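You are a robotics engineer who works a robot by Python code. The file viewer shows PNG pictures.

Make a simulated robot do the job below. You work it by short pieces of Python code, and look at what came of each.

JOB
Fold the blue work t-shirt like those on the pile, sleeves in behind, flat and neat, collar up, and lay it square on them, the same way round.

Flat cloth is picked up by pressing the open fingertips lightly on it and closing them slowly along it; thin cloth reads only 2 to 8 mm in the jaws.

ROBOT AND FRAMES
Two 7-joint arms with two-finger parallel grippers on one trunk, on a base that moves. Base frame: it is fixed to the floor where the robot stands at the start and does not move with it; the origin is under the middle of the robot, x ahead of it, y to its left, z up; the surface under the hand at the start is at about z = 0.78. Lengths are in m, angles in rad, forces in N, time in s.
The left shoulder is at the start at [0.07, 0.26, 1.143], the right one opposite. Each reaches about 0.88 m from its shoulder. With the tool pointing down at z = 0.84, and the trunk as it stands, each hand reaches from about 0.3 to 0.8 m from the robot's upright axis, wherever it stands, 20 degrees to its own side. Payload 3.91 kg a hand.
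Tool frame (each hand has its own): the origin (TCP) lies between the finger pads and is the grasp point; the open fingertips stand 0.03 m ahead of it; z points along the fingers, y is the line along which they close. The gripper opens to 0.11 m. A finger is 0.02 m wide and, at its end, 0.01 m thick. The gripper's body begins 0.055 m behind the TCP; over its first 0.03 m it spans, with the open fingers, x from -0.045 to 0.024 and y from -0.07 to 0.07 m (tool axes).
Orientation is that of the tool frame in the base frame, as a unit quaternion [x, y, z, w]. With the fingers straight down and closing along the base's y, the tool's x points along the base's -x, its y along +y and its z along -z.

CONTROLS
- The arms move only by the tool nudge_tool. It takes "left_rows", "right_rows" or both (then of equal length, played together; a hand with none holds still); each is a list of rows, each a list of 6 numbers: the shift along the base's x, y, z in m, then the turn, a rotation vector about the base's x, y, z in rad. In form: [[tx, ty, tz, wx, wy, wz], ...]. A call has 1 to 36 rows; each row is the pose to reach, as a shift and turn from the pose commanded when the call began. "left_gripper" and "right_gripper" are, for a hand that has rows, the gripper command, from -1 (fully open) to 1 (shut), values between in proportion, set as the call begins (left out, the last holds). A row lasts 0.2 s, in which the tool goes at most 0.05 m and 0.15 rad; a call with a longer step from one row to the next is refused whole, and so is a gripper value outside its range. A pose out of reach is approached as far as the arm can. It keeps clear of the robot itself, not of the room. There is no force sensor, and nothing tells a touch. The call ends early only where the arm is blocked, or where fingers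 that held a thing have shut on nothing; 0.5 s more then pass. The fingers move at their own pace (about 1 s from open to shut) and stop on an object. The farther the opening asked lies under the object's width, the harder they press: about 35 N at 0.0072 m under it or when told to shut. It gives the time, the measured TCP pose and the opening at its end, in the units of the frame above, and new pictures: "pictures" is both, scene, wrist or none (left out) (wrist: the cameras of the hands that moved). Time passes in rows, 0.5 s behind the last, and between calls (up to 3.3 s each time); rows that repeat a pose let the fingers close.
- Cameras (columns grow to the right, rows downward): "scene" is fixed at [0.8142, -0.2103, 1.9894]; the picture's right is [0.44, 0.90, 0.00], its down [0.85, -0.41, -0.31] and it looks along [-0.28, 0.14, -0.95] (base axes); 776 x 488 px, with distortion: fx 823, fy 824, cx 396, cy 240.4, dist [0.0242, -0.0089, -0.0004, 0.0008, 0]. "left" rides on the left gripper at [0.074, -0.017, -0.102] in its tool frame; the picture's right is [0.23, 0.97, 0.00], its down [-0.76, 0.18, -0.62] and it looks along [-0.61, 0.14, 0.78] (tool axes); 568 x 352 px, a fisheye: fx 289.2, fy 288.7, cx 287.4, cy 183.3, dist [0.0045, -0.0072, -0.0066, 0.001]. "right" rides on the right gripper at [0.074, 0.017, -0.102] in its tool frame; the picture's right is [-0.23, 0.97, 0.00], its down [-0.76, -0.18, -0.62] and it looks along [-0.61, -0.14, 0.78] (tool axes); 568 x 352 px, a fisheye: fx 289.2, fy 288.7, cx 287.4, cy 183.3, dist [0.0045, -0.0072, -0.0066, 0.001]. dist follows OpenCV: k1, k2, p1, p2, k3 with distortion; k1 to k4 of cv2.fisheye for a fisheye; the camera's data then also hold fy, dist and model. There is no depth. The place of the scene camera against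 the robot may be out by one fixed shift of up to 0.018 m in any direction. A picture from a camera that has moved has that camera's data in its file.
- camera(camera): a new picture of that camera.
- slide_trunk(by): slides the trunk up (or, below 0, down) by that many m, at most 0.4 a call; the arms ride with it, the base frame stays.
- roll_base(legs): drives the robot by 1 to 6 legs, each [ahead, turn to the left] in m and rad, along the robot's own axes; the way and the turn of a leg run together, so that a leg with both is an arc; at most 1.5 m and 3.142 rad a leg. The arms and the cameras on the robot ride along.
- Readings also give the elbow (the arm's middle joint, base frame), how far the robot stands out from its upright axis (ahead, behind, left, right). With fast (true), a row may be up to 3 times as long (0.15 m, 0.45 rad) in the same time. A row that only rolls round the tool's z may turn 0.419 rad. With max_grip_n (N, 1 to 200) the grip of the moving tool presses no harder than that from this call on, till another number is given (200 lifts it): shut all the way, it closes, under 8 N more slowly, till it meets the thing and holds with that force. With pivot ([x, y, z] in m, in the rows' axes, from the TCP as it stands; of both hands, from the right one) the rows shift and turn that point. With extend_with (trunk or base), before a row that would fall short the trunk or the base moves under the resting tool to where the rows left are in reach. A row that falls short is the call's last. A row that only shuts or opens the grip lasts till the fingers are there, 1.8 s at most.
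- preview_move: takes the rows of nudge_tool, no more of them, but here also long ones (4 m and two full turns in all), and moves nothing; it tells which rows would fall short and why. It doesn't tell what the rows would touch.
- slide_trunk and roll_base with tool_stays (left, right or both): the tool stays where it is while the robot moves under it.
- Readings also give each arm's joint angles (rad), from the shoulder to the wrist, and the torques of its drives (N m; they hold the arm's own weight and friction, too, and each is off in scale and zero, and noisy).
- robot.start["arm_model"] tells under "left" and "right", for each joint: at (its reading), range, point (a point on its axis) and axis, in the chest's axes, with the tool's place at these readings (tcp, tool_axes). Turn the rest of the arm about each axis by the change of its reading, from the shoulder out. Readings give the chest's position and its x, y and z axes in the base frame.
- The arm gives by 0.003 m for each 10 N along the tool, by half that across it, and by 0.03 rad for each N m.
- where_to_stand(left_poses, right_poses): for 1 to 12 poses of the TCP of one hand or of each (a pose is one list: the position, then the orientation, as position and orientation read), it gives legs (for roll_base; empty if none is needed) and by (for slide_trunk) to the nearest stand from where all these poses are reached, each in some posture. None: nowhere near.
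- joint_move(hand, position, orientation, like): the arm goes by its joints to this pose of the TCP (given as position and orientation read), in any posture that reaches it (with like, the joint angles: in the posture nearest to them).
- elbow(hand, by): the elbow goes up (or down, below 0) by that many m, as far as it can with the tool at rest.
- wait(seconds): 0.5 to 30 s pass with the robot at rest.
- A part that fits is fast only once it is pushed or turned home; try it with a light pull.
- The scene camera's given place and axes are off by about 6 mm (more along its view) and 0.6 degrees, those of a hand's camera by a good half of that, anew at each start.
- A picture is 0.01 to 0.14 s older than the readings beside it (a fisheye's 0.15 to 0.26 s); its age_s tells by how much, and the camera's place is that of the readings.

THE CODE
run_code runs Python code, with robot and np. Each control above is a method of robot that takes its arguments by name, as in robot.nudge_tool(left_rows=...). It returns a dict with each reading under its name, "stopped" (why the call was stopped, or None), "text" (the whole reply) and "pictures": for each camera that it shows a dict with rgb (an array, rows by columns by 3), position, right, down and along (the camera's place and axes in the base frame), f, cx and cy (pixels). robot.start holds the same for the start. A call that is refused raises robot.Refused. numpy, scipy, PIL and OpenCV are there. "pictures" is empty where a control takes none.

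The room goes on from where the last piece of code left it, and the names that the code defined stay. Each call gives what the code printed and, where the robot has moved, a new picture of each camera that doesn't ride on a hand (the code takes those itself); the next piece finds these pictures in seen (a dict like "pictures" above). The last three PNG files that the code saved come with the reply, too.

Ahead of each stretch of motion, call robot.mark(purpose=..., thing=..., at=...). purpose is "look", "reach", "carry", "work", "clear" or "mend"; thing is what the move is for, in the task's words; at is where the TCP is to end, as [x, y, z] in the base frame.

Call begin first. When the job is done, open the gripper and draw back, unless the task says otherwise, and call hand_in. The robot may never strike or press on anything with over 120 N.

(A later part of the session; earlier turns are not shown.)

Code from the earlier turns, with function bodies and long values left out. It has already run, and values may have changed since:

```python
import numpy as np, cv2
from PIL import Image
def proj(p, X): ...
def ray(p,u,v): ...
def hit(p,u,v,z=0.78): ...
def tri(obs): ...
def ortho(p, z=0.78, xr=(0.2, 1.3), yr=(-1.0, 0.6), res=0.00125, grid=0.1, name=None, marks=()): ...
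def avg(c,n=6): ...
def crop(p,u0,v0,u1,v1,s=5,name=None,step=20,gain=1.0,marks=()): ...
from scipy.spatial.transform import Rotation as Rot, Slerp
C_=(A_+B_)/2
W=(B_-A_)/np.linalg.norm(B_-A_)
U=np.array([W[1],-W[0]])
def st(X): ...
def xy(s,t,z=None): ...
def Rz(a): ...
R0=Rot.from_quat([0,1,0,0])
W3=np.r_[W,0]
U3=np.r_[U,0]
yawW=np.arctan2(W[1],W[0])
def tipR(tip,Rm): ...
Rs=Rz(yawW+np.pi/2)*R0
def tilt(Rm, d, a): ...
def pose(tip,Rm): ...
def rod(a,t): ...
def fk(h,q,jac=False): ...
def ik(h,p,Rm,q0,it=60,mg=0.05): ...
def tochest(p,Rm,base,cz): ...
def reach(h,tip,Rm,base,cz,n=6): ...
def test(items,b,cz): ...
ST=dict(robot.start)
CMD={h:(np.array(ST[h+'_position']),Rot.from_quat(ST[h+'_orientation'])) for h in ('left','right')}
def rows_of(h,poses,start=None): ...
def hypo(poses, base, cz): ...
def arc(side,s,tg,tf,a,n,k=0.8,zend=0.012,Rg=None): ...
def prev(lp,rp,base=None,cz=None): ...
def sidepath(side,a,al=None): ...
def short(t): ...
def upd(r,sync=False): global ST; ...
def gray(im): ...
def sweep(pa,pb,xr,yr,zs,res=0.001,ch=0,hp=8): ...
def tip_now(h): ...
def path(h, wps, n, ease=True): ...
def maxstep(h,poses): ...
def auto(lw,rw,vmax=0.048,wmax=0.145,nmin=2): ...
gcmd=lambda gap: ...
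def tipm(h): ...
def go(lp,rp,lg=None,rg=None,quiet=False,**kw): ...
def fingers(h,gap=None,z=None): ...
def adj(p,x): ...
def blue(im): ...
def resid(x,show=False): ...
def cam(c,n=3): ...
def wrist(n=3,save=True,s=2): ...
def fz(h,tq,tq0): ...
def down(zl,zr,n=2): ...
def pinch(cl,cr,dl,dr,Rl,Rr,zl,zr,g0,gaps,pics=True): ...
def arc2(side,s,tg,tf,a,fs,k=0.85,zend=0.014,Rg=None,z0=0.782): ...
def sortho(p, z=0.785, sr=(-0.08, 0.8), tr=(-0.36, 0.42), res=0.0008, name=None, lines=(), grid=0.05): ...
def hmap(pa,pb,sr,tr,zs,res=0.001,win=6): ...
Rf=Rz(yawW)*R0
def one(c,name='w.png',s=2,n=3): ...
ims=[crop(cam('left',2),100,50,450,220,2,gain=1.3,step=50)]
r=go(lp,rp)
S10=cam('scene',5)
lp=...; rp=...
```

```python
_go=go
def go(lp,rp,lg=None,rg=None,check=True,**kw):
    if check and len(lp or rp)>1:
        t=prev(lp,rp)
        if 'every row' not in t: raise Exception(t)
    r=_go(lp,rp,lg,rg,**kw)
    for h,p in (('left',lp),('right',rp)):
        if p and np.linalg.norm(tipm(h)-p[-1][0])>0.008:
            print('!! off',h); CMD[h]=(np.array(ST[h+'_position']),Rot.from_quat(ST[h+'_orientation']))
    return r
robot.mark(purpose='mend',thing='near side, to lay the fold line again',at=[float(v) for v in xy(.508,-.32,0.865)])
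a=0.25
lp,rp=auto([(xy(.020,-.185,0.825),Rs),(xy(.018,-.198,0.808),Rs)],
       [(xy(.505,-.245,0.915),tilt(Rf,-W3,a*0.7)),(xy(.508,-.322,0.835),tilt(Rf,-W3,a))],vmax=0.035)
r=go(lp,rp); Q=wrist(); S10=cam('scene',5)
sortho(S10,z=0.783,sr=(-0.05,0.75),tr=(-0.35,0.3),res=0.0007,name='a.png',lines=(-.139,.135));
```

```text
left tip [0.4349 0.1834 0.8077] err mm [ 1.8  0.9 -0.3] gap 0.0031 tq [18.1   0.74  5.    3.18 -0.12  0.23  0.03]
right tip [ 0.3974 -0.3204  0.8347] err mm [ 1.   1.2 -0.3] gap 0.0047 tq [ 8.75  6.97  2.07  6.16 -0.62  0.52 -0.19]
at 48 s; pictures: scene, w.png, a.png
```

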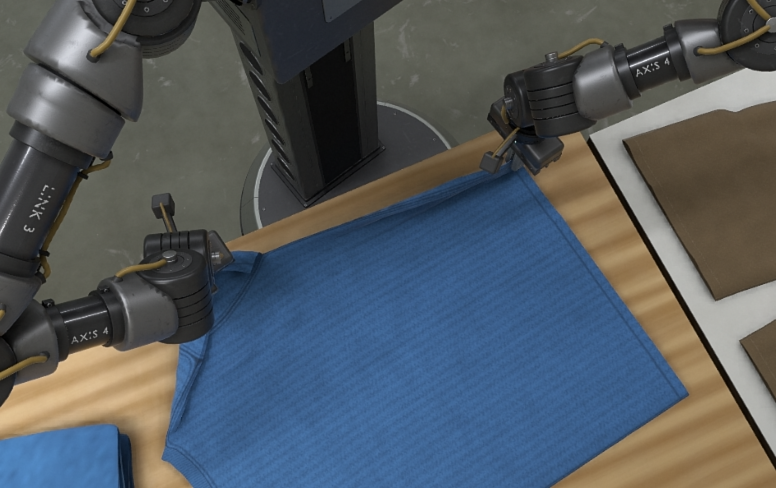

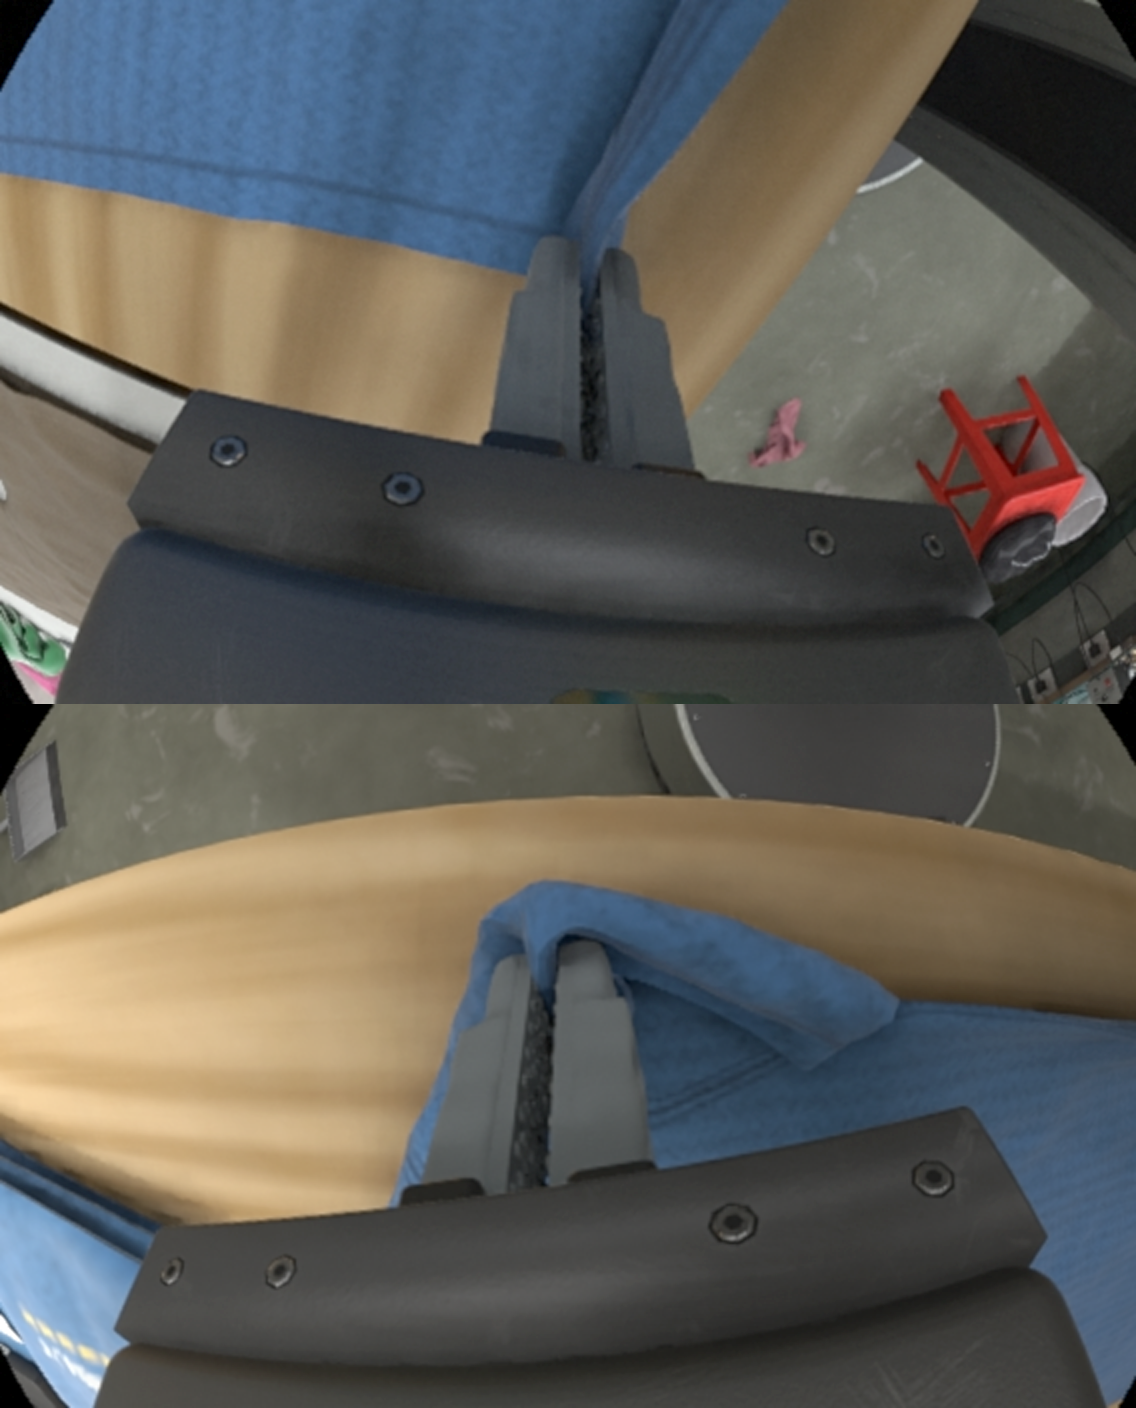

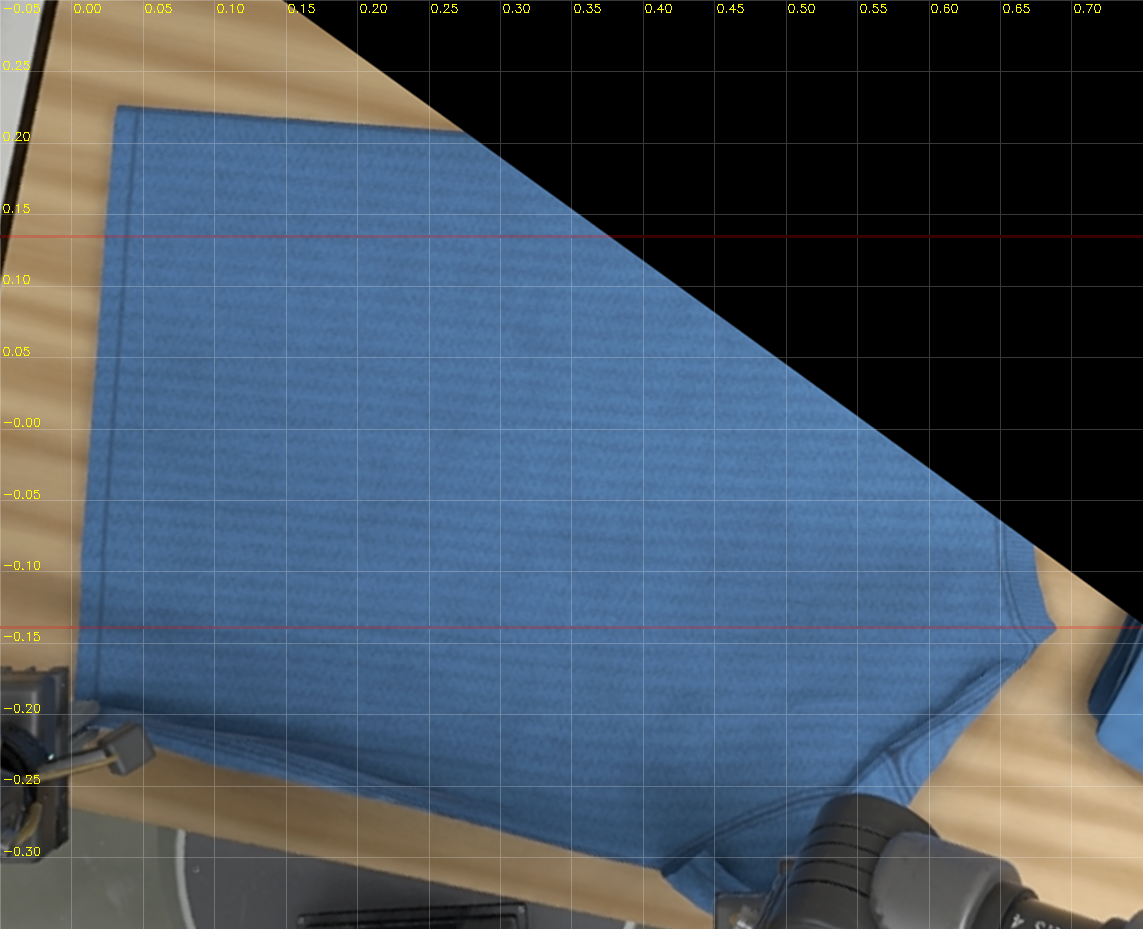

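```python
def reframe(Cn,ang):
    global C_,W,U,W3,U3,yawW,Rs,Rf
    C_=np.array(Cn); yawW=ang; W=np.array([np.cos(ang),np.sin(ang)]); U=np.array([W[1],-W[0]]); W3=np.r_[W,0]; U3=np.r_[U,0]
    Rs=Rz(yawW+np.pi/2)*R0; Rf=Rz(yawW)*R0
Bf=xy(0.032,0.226); an=yawW-np.radians(4.1)
reframe(Bf-0.249*np.array([np.cos(an),np.sin(an)]),an)
print(C_,np.degrees(yawW),st(tipm('left')),st(tipm('right')))
robot.mark(purpose='work',thing='fold the near side and sleeve of the blue t-shirt in',at=[float(v) for v in xy(.512,.028,0.825)])
lp,rp=auto([(xy(.017,-.155,0.828),Rs),(xy(.018,-.13,0.836),Rs),(xy(.018,-.105,0.828),Rs)],
       [(xy(.512,-.21,0.895),tilt(Rf,-W3,0.3)),(xy(.511,-.135,0.93),tilt(Rf,-W3,0.25)),(xy(.512,-.055,0.90),tilt(Rf,-W3,0.01))],vmax=0.035)
r=go(lp,rp); Q=wrist(); S10=cam('scene',5)
sortho(S10,z=0.785,sr=(-0.05,0.75),tr=(-0.25,0.3),res=0.0007,name='a.png',lines=(-.137,.137));
```

```text
[0.6053 0.2169] 5.949800236992938 [ 0.0157 -0.173 ] [ 0.5129 -0.2625]
left tip [0.5042 0.1895 0.8277] err mm [ 1.4  1.4 -0.3] gap 0.0031 tq [18.8   1.21  5.75  2.21  0.1   0.08 -0.12]
right tip [ 0.6054 -0.2972  0.9002] err mm [1.6 0.9 0.2] gap 0.0047 tq [13.7   2.94  5.02  1.86 -0.05  0.15 -0.11]
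at 51 s; pictures: scene, w.png, a.png
```

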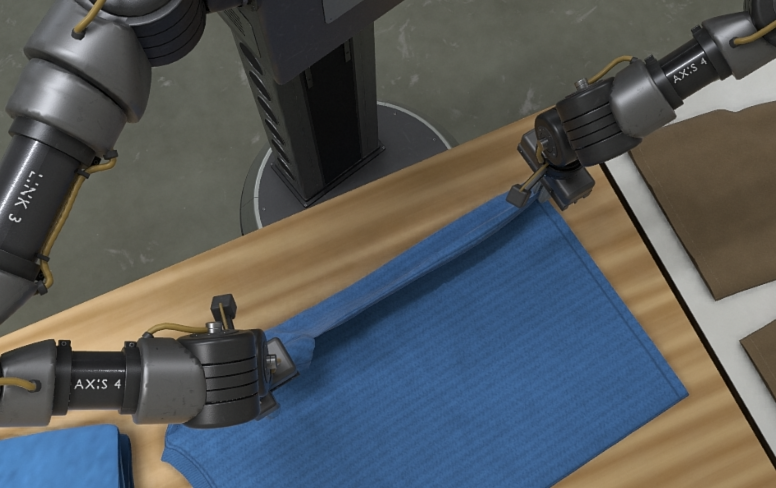

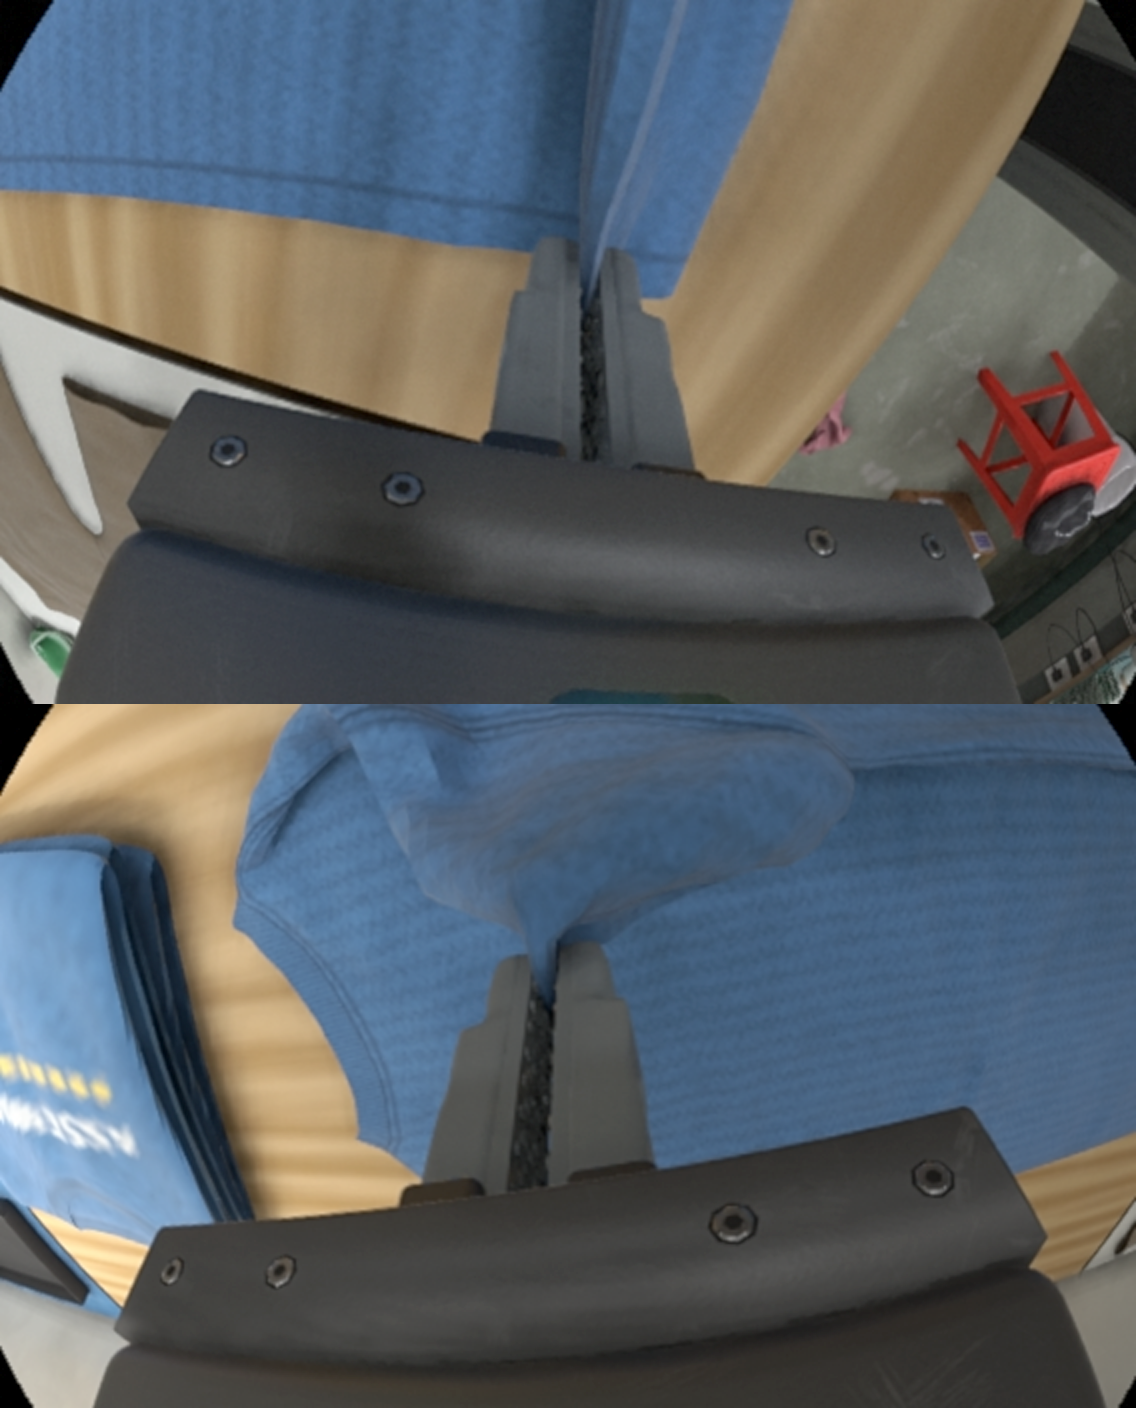

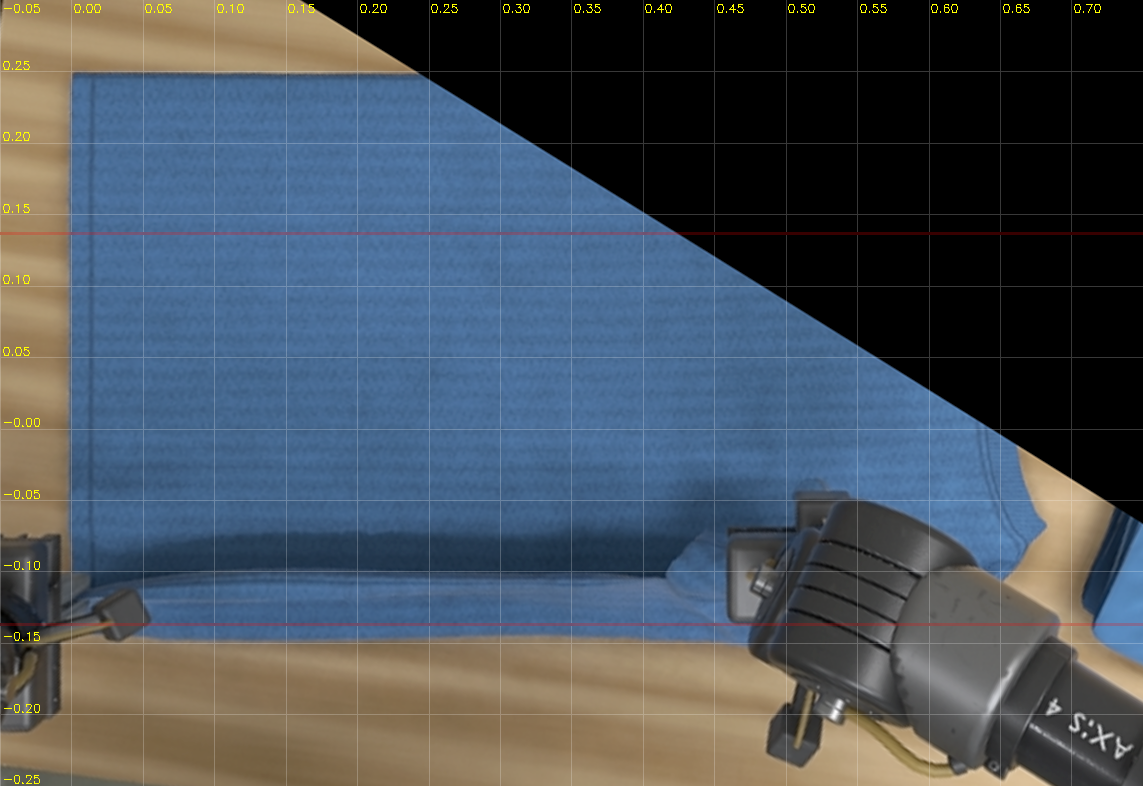

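```python
lp,rp=auto([(xy(.018,-.085,0.812),tilt(Rs,-W3,0.2)),(xy(.018,-.072,0.796),tilt(Rs,-W3,0.4))],
       [(xy(.512,-.005,0.86),tilt(Rf,W3,0.1)),(xy(.512,.034,0.808),tilt(Rf,W3,0.2))],vmax=0.03)
r=go(lp,rp); Q=wrist(); S10=cam('scene',5)
sortho(S10,z=0.785,sr=(-0.05,0.75),tr=(-0.25,0.3),res=0.0007,name='a.png',lines=(-.137,.137));
```

```text
left tip [0.5372 0.1924 0.7956] err mm [ 1.6  0.9 -0.4] gap 0.0031 tq [21.33  0.27  5.81  0.77 -0.1   0.53  0.01]
right tip [ 0.6936 -0.2875  0.8077] err mm [ 1.4  1.4 -0.3] gap 0.0047 tq [17.18  5.79  5.43  1.95  0.46  0.15 -0.18]
at 52 s; pictures: scene, w.png, a.png
```

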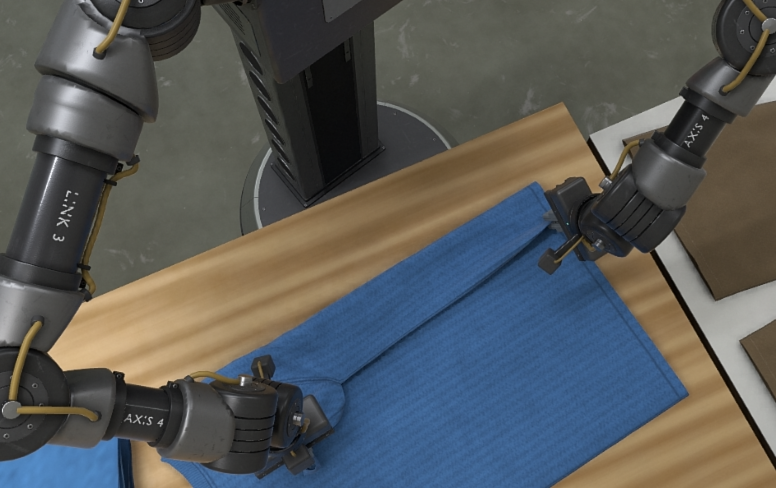

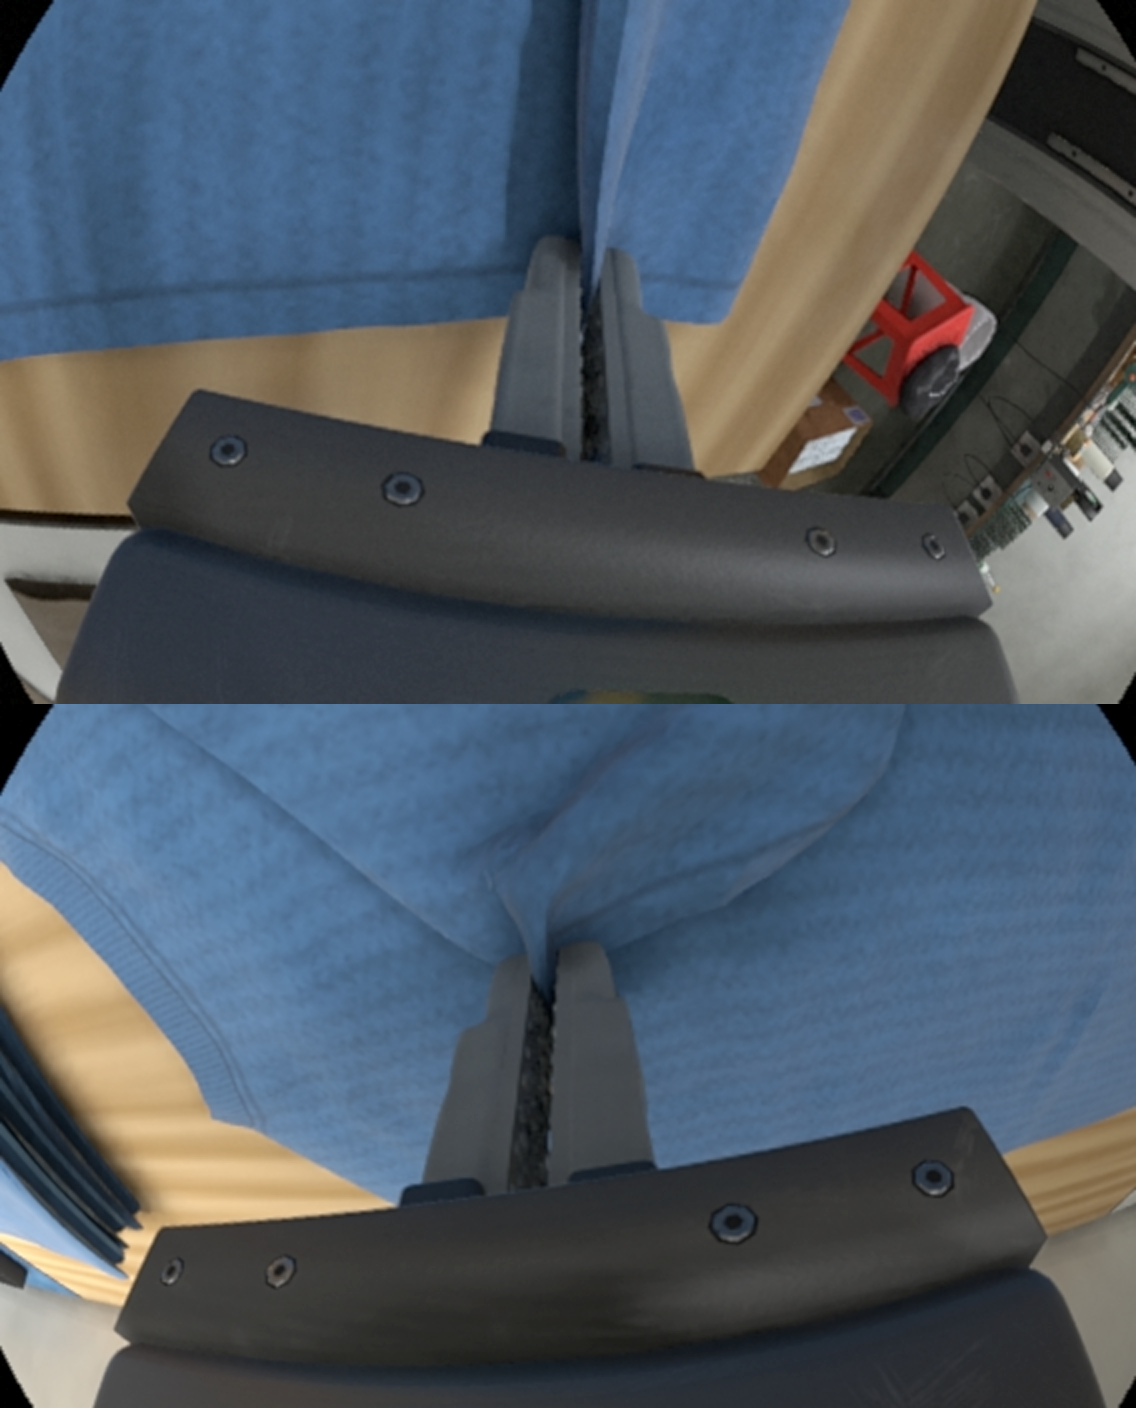

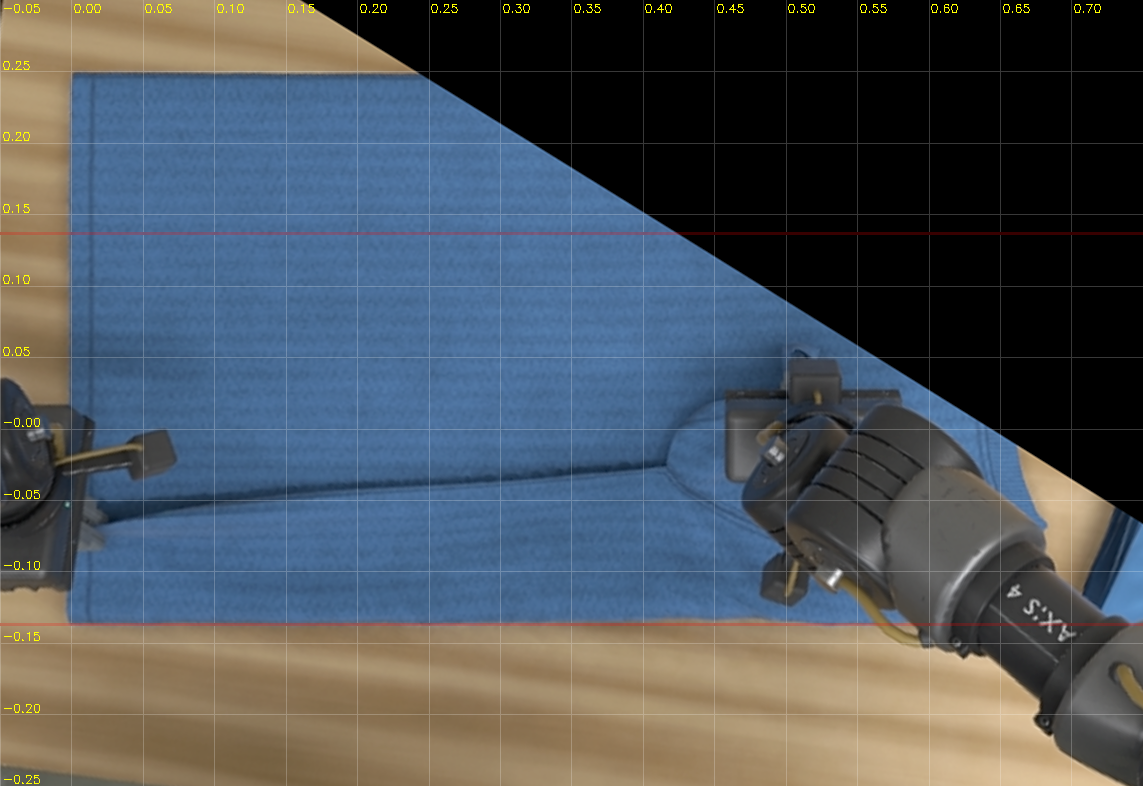

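```python
robot.mark(purpose='clear',thing='near side of the blue t-shirt',at=[float(v) for v in xy(.53,.07,0.91)])
lp=path('left',[(xy(.018,-.058,0.797),tilt(Rs,-W3,0.25))],2); rp=path('right',[(xy(.510,.036,0.803),tilt(Rf,W3,0.15))],2)
r=go(lp,rp,0.03,0.04)
lp,rp=auto([(xy(.018,-.04,0.806),tilt(Rs,-W3,0.1)),(xy(.02,0.02,0.87),Rs)],[(xy(.511,.040,0.835),tilt(Rf,W3,0.1)),(xy(.52,.075,0.90),Rf)],vmax=0.035)
r=go(lp,rp); Q=wrist(); S10=cam('scene',5)
sortho(S10,z=0.785,sr=(-0.05,0.75),tr=(-0.25,0.3),res=0.0007,name='a.png',lines=(-.137,.137))
sortho(Q['right'],z=0.787,sr=(0.3,0.75),tr=(-0.18,0.4),res=0.0007,name='b.png');
```

```text
left tip [0.5511 0.1938 0.7968] err mm [ 1.5  0.8 -0.2] gap 0.03 tq [21.18  0.63  6.08  1.18 -0.01  0.51 -0.1 ]
right tip [ 0.6948 -0.2853  0.8029] err mm [ 0.8  1.3 -0.1] gap 0.0406 tq [17.37  4.94  5.13  1.59  0.48  0.09 -0.19]
left tip [0.6284 0.1994 0.8698] err mm [ 1.1  0.4 -0.2] gap 0.03 tq [22.11  1.57  6.75  0.54  0.25  0.15 -0.1 ]
right tip [ 0.7352 -0.2916  0.8999] err mm [ 1.4  0.9 -0.1] gap 0.0406 tq [19.87  2.06  5.76 -0.32  0.1   0.13 -0.09]
at 55 s; pictures: scene, w.png, a.png, b.png
```

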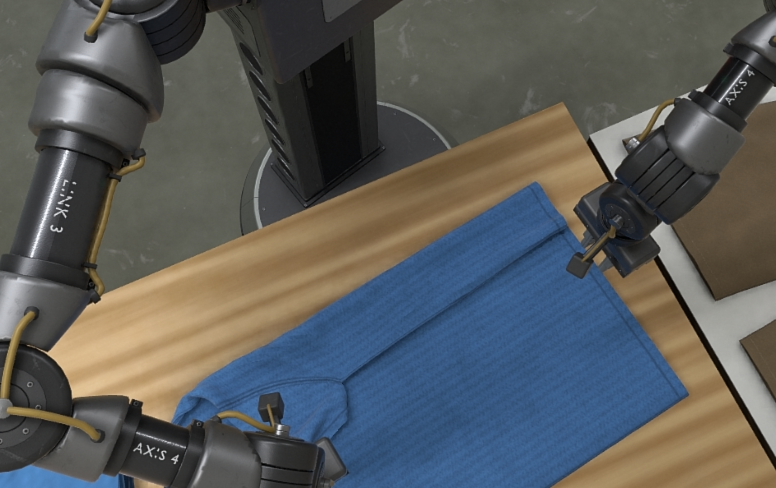

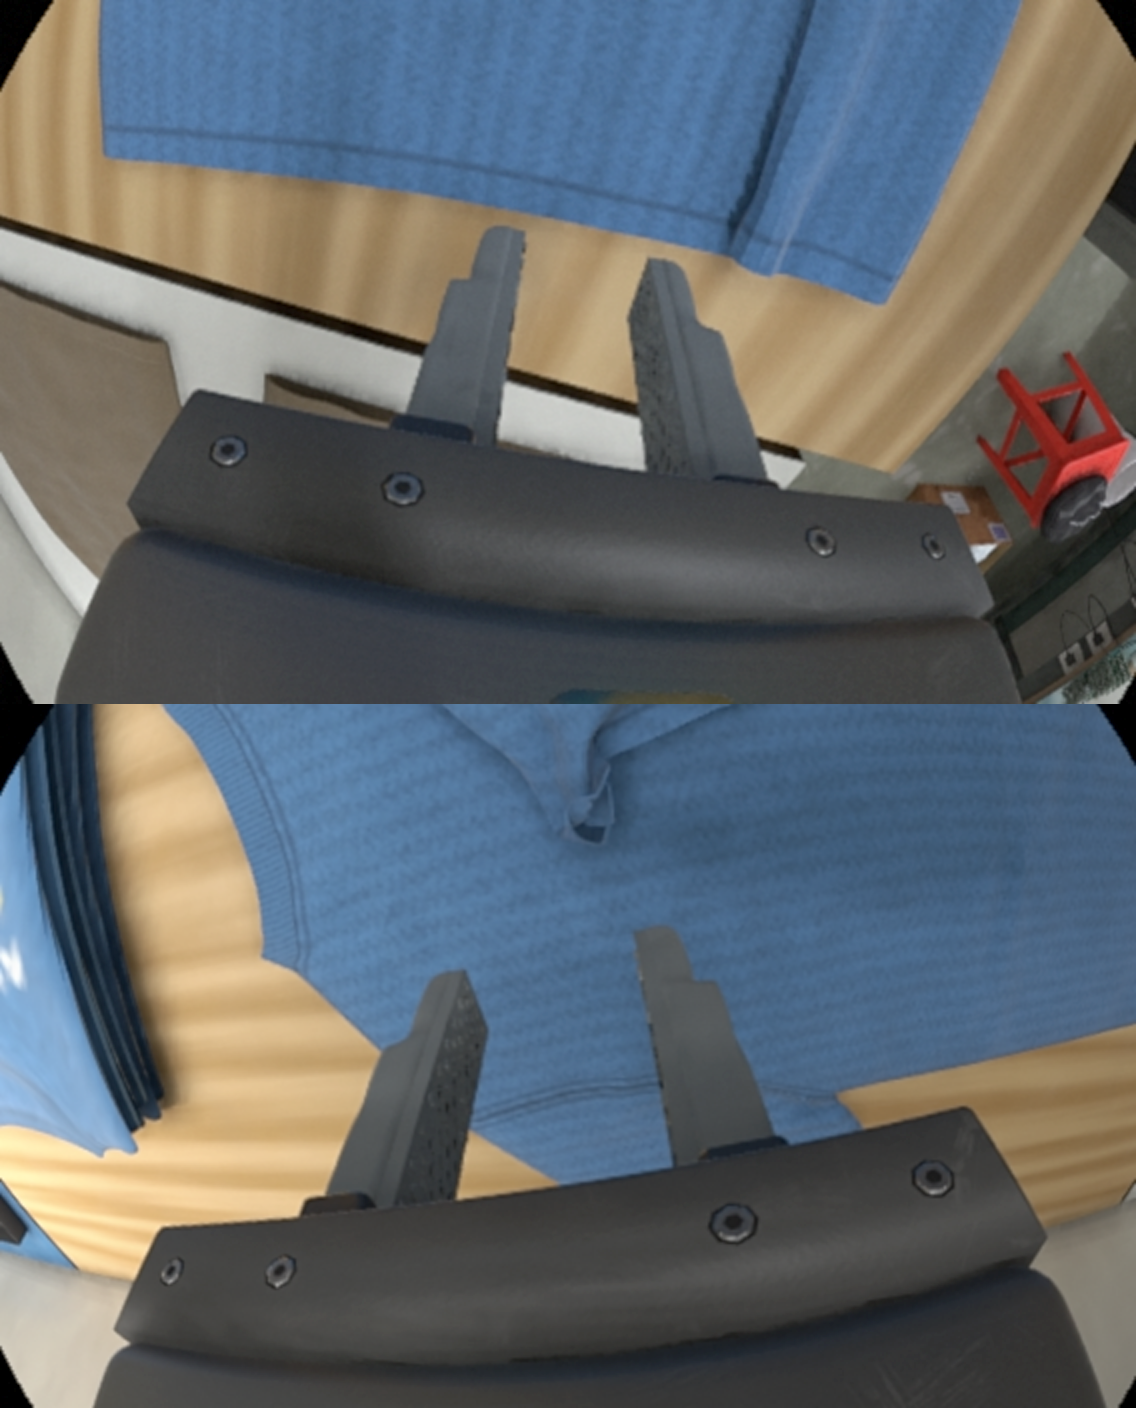

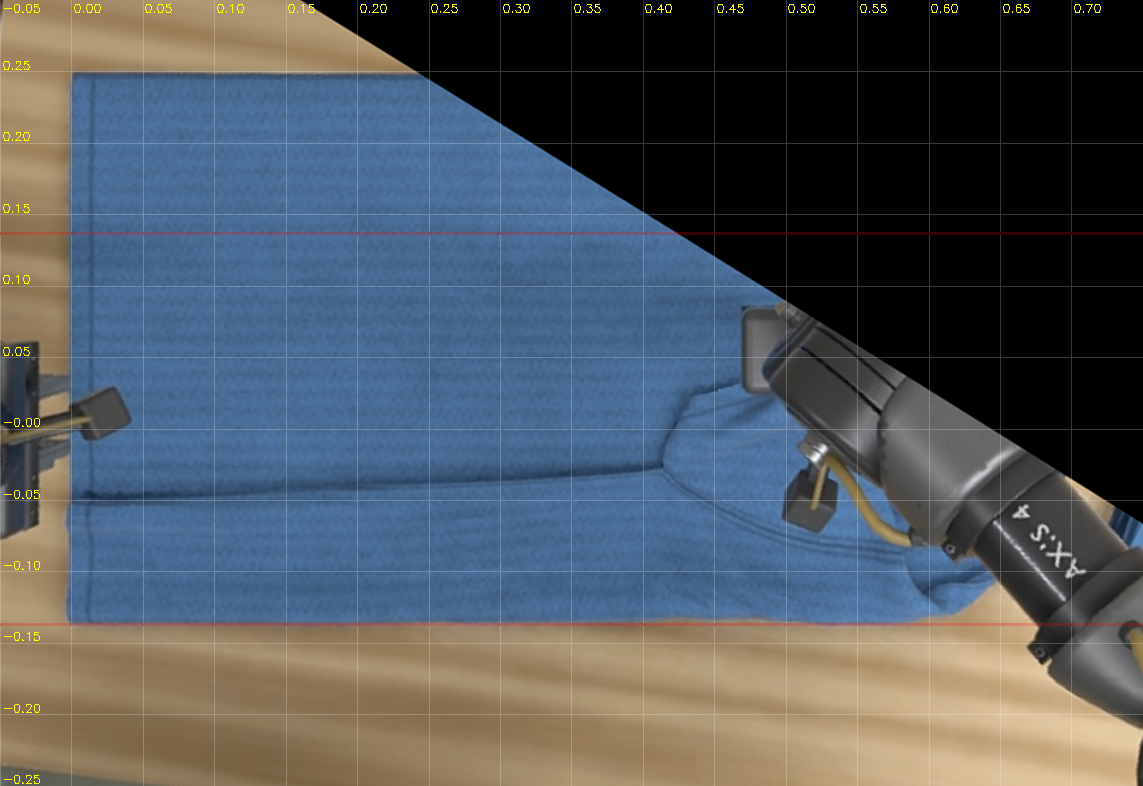

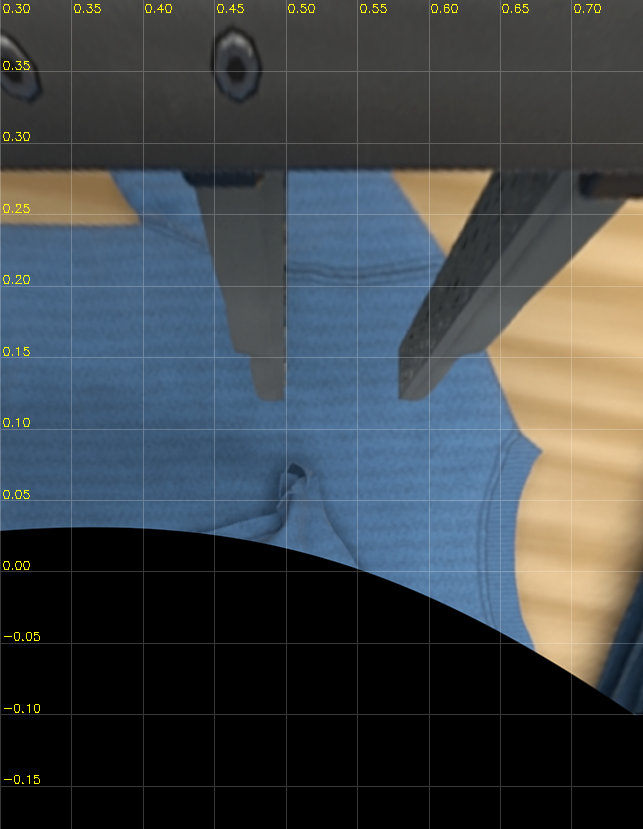

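```python
robot.mark(purpose='reach',thing='far sleeve and hem corner of the blue t-shirt',at=[float(v) for v in xy(.50,.23,0.92)])
lp,rp=auto([(xy(.03,0.10,0.87),Rs)],[(xy(.50,.235,0.89),tilt(Rf,W3,0.1))],vmax=0.045)
r=go(lp,rp); Q=wrist(save=False); S11=cam('scene',8)
im=sortho(S11,z=0.787,sr=(0.35,0.75),tr=(-0.2,0.12),res=0.0004,lines=(-.137,.137),grid=0.02)
Image.fromarray(np.clip((im.astype(float)-40)*1.4,0,255).astype(np.uint8)).save('a.png')
sortho(Q['right'],z=0.783,sr=(0.3,0.75),tr=(0.1,0.45),res=0.0005,name='b.png',grid=0.02);
```

```text
left tip [0.7093 0.1983 0.8699] err mm [ 1.4  0.9 -0.1] gap 0.03 tq [25.12  1.44  6.3  -1.17  0.23  0.16  0.  ]
right tip [ 0.8915 -0.2548  0.8902] err mm [0.6 1.3 0.2] gap 0.0406 tq [27.3   2.98  5.45 -3.09  0.42  0.06 -0.04]
at 57 s; pictures: scene, a.png, b.png
```

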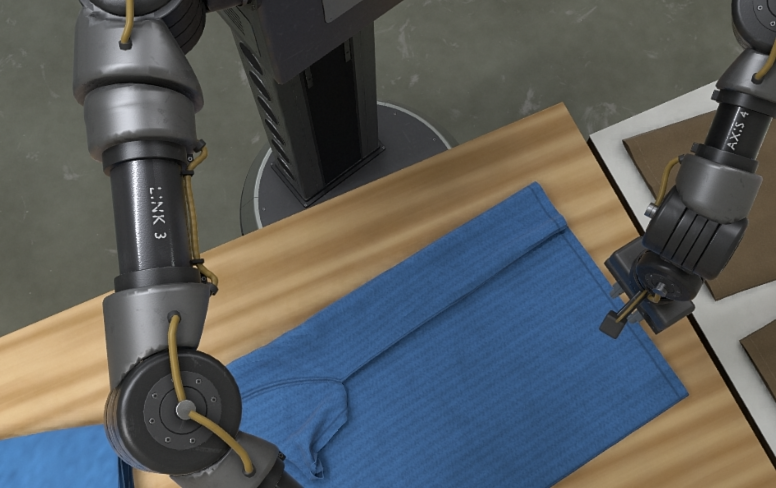

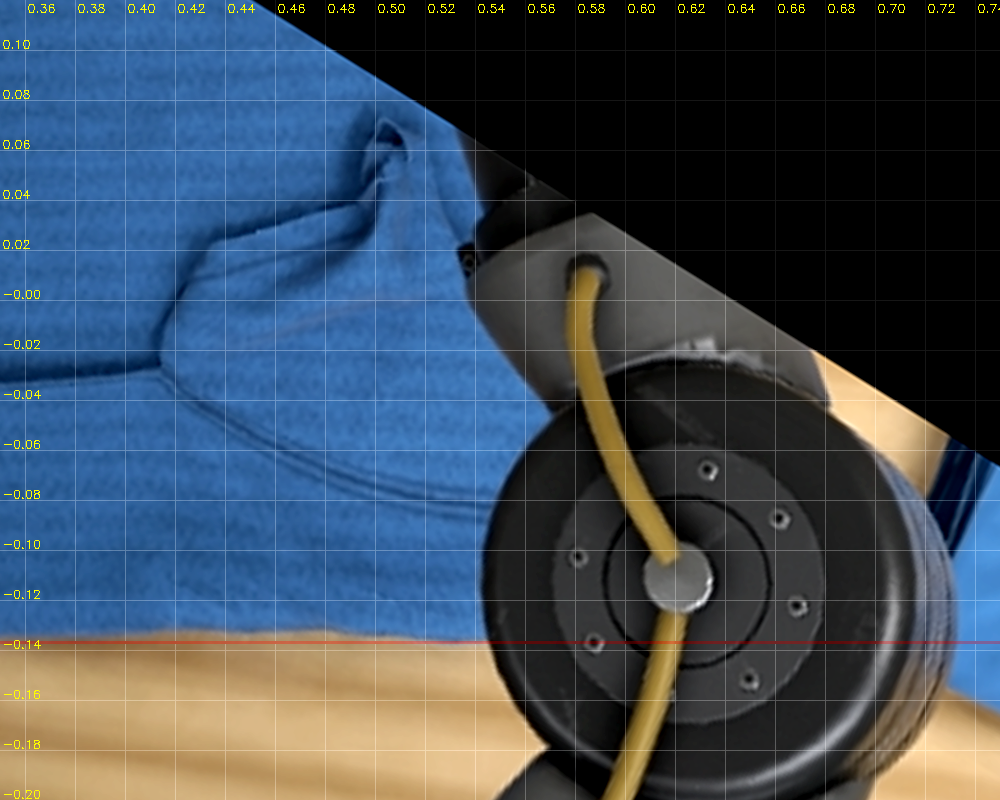

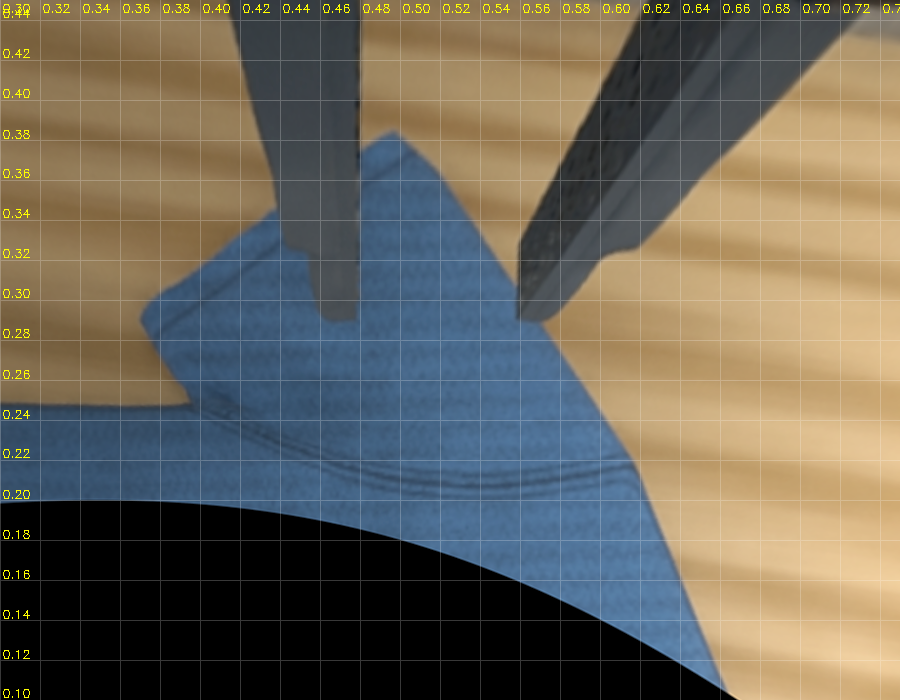

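```python
def farpath(a0,a1,al):
    lp=[(xy(.022,.22,.81),Rs),(xy(.022,.22,.78),Rs)]+arc2(1,.022,.2035,.141,al,[.1,.3,.5,.7,.9,1])
    rp=[(xy(.493,.362,.81),tilt(Rf,W3,a0+1e-4)),(xy(.493,.362,.78),tilt(Rf,W3,a0+1e-4))]
    for f in [.1,.3,.5,.7,.9,1]:
        c=1-2*f; rp.append((xy(.493,.141+.208*c,.79+.85*.208*(1-c*c)),tilt(Rf,W3,a0+(a1-a0)*f+1e-4)))
    return lp,rp
b0=np.array(ST['robot x, y, heading'])
for d in (0.08,0.11,0.14):
    b=(b0[0]+d*np.cos(b0[2]),b0[1]+d*np.sin(b0[2]),b0[2])
    print(d,np.round(b,3),[(a0,a1,short(prev(*farpath(a0,a1,0.7),b,1.323))) for a0,a1 in ((0,0.5),(0,0.7),(-0.15,0.7),(0.15,0.7))])
```

```text
0.08 [0.252 0.035 0.228] [(0, 0.5, 'r:1,2,5,6,7,8(0.011)'), (0, 0.7, 'r:1,2,4,5,6,7,8(0.011)'), (-0.15, 0.7, 'r:1,2,3(0.05)'), (0.15, 0.7, 'OK')]
0.11 [0.282 0.042 0.228] [(0, 0.5, 'r:4,5,6,7,8(0.098)'), (0, 0.7, 'OK'), (-0.15, 0.7, 'r:1,2,3(0.033)'), (0.15, 0.7, 'OK')]
0.14 [0.311 0.049 0.228] [(0, 0.5, 'OK'), (0, 0.7, 'r:6,7(0.029)'), (-0.15, 0.7, 'r:2,4,5,6,7,8(0.005)'), (0.15, 0.7, 'r:6,7(0.024)')]
at 57 s; pictures: scene
```

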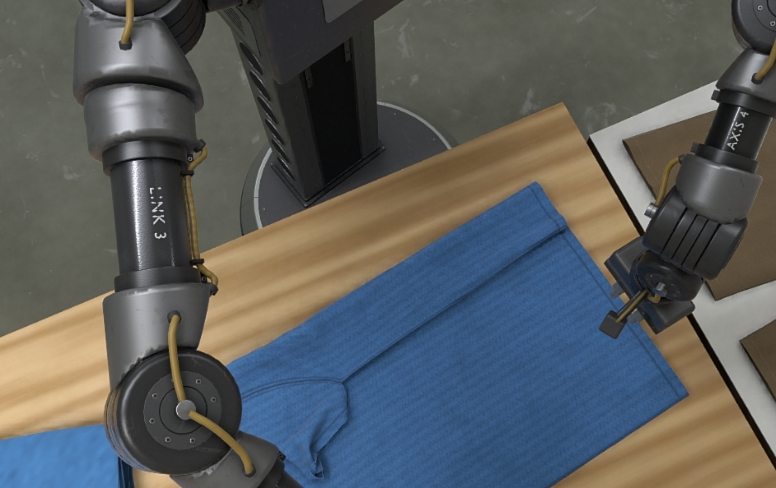

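```python
b=(b0[0]+0.11*np.cos(b0[2]),b0[1]+0.11*np.sin(b0[2]),b0[2]); print(prev(*farpath(0,0.5,0.7),b,1.323))
def roll(legs,**kw):
    old={h:(np.array(ST[h+'_position']),Rot.from_quat(ST[h+'_orientation'])) for h in CMD}
    r=upd(robot.roll_base(legs=legs,**kw),True)
    print('base',r['robot x, y, heading'],'stopped',r['stopped'],'tips',tipm('left'),tipm('right'))
    return r
r=roll([[0.12,0.0]])
Q=wrist(); S12=cam('scene',8)
im=sortho(S12,z=0.787,sr=(0.35,0.75),tr=(-0.2,0.12),res=0.0004,lines=(-.137,.137),grid=0.02)
Image.fromarray(np.clip((im.astype(float)-40)*1.4,0,255).astype(np.uint8)).save('a.png')
```

```text
right hand would fall short: row 4, 5, 6, 7, 8 (row 4: the arm would meet the robot's body; short by 0.098 m and 0.087 rad; another posture of the arm reaches the last pose; with extend_with the robot looks for a place from which the rows are in reach)
base [0.2921, 0.0473, 0.225] stopped None tips [0.8252 0.2242 0.8704] [ 1.0074 -0.2295  0.8913]
at 59 s; pictures: scene, w.png, a.png
```

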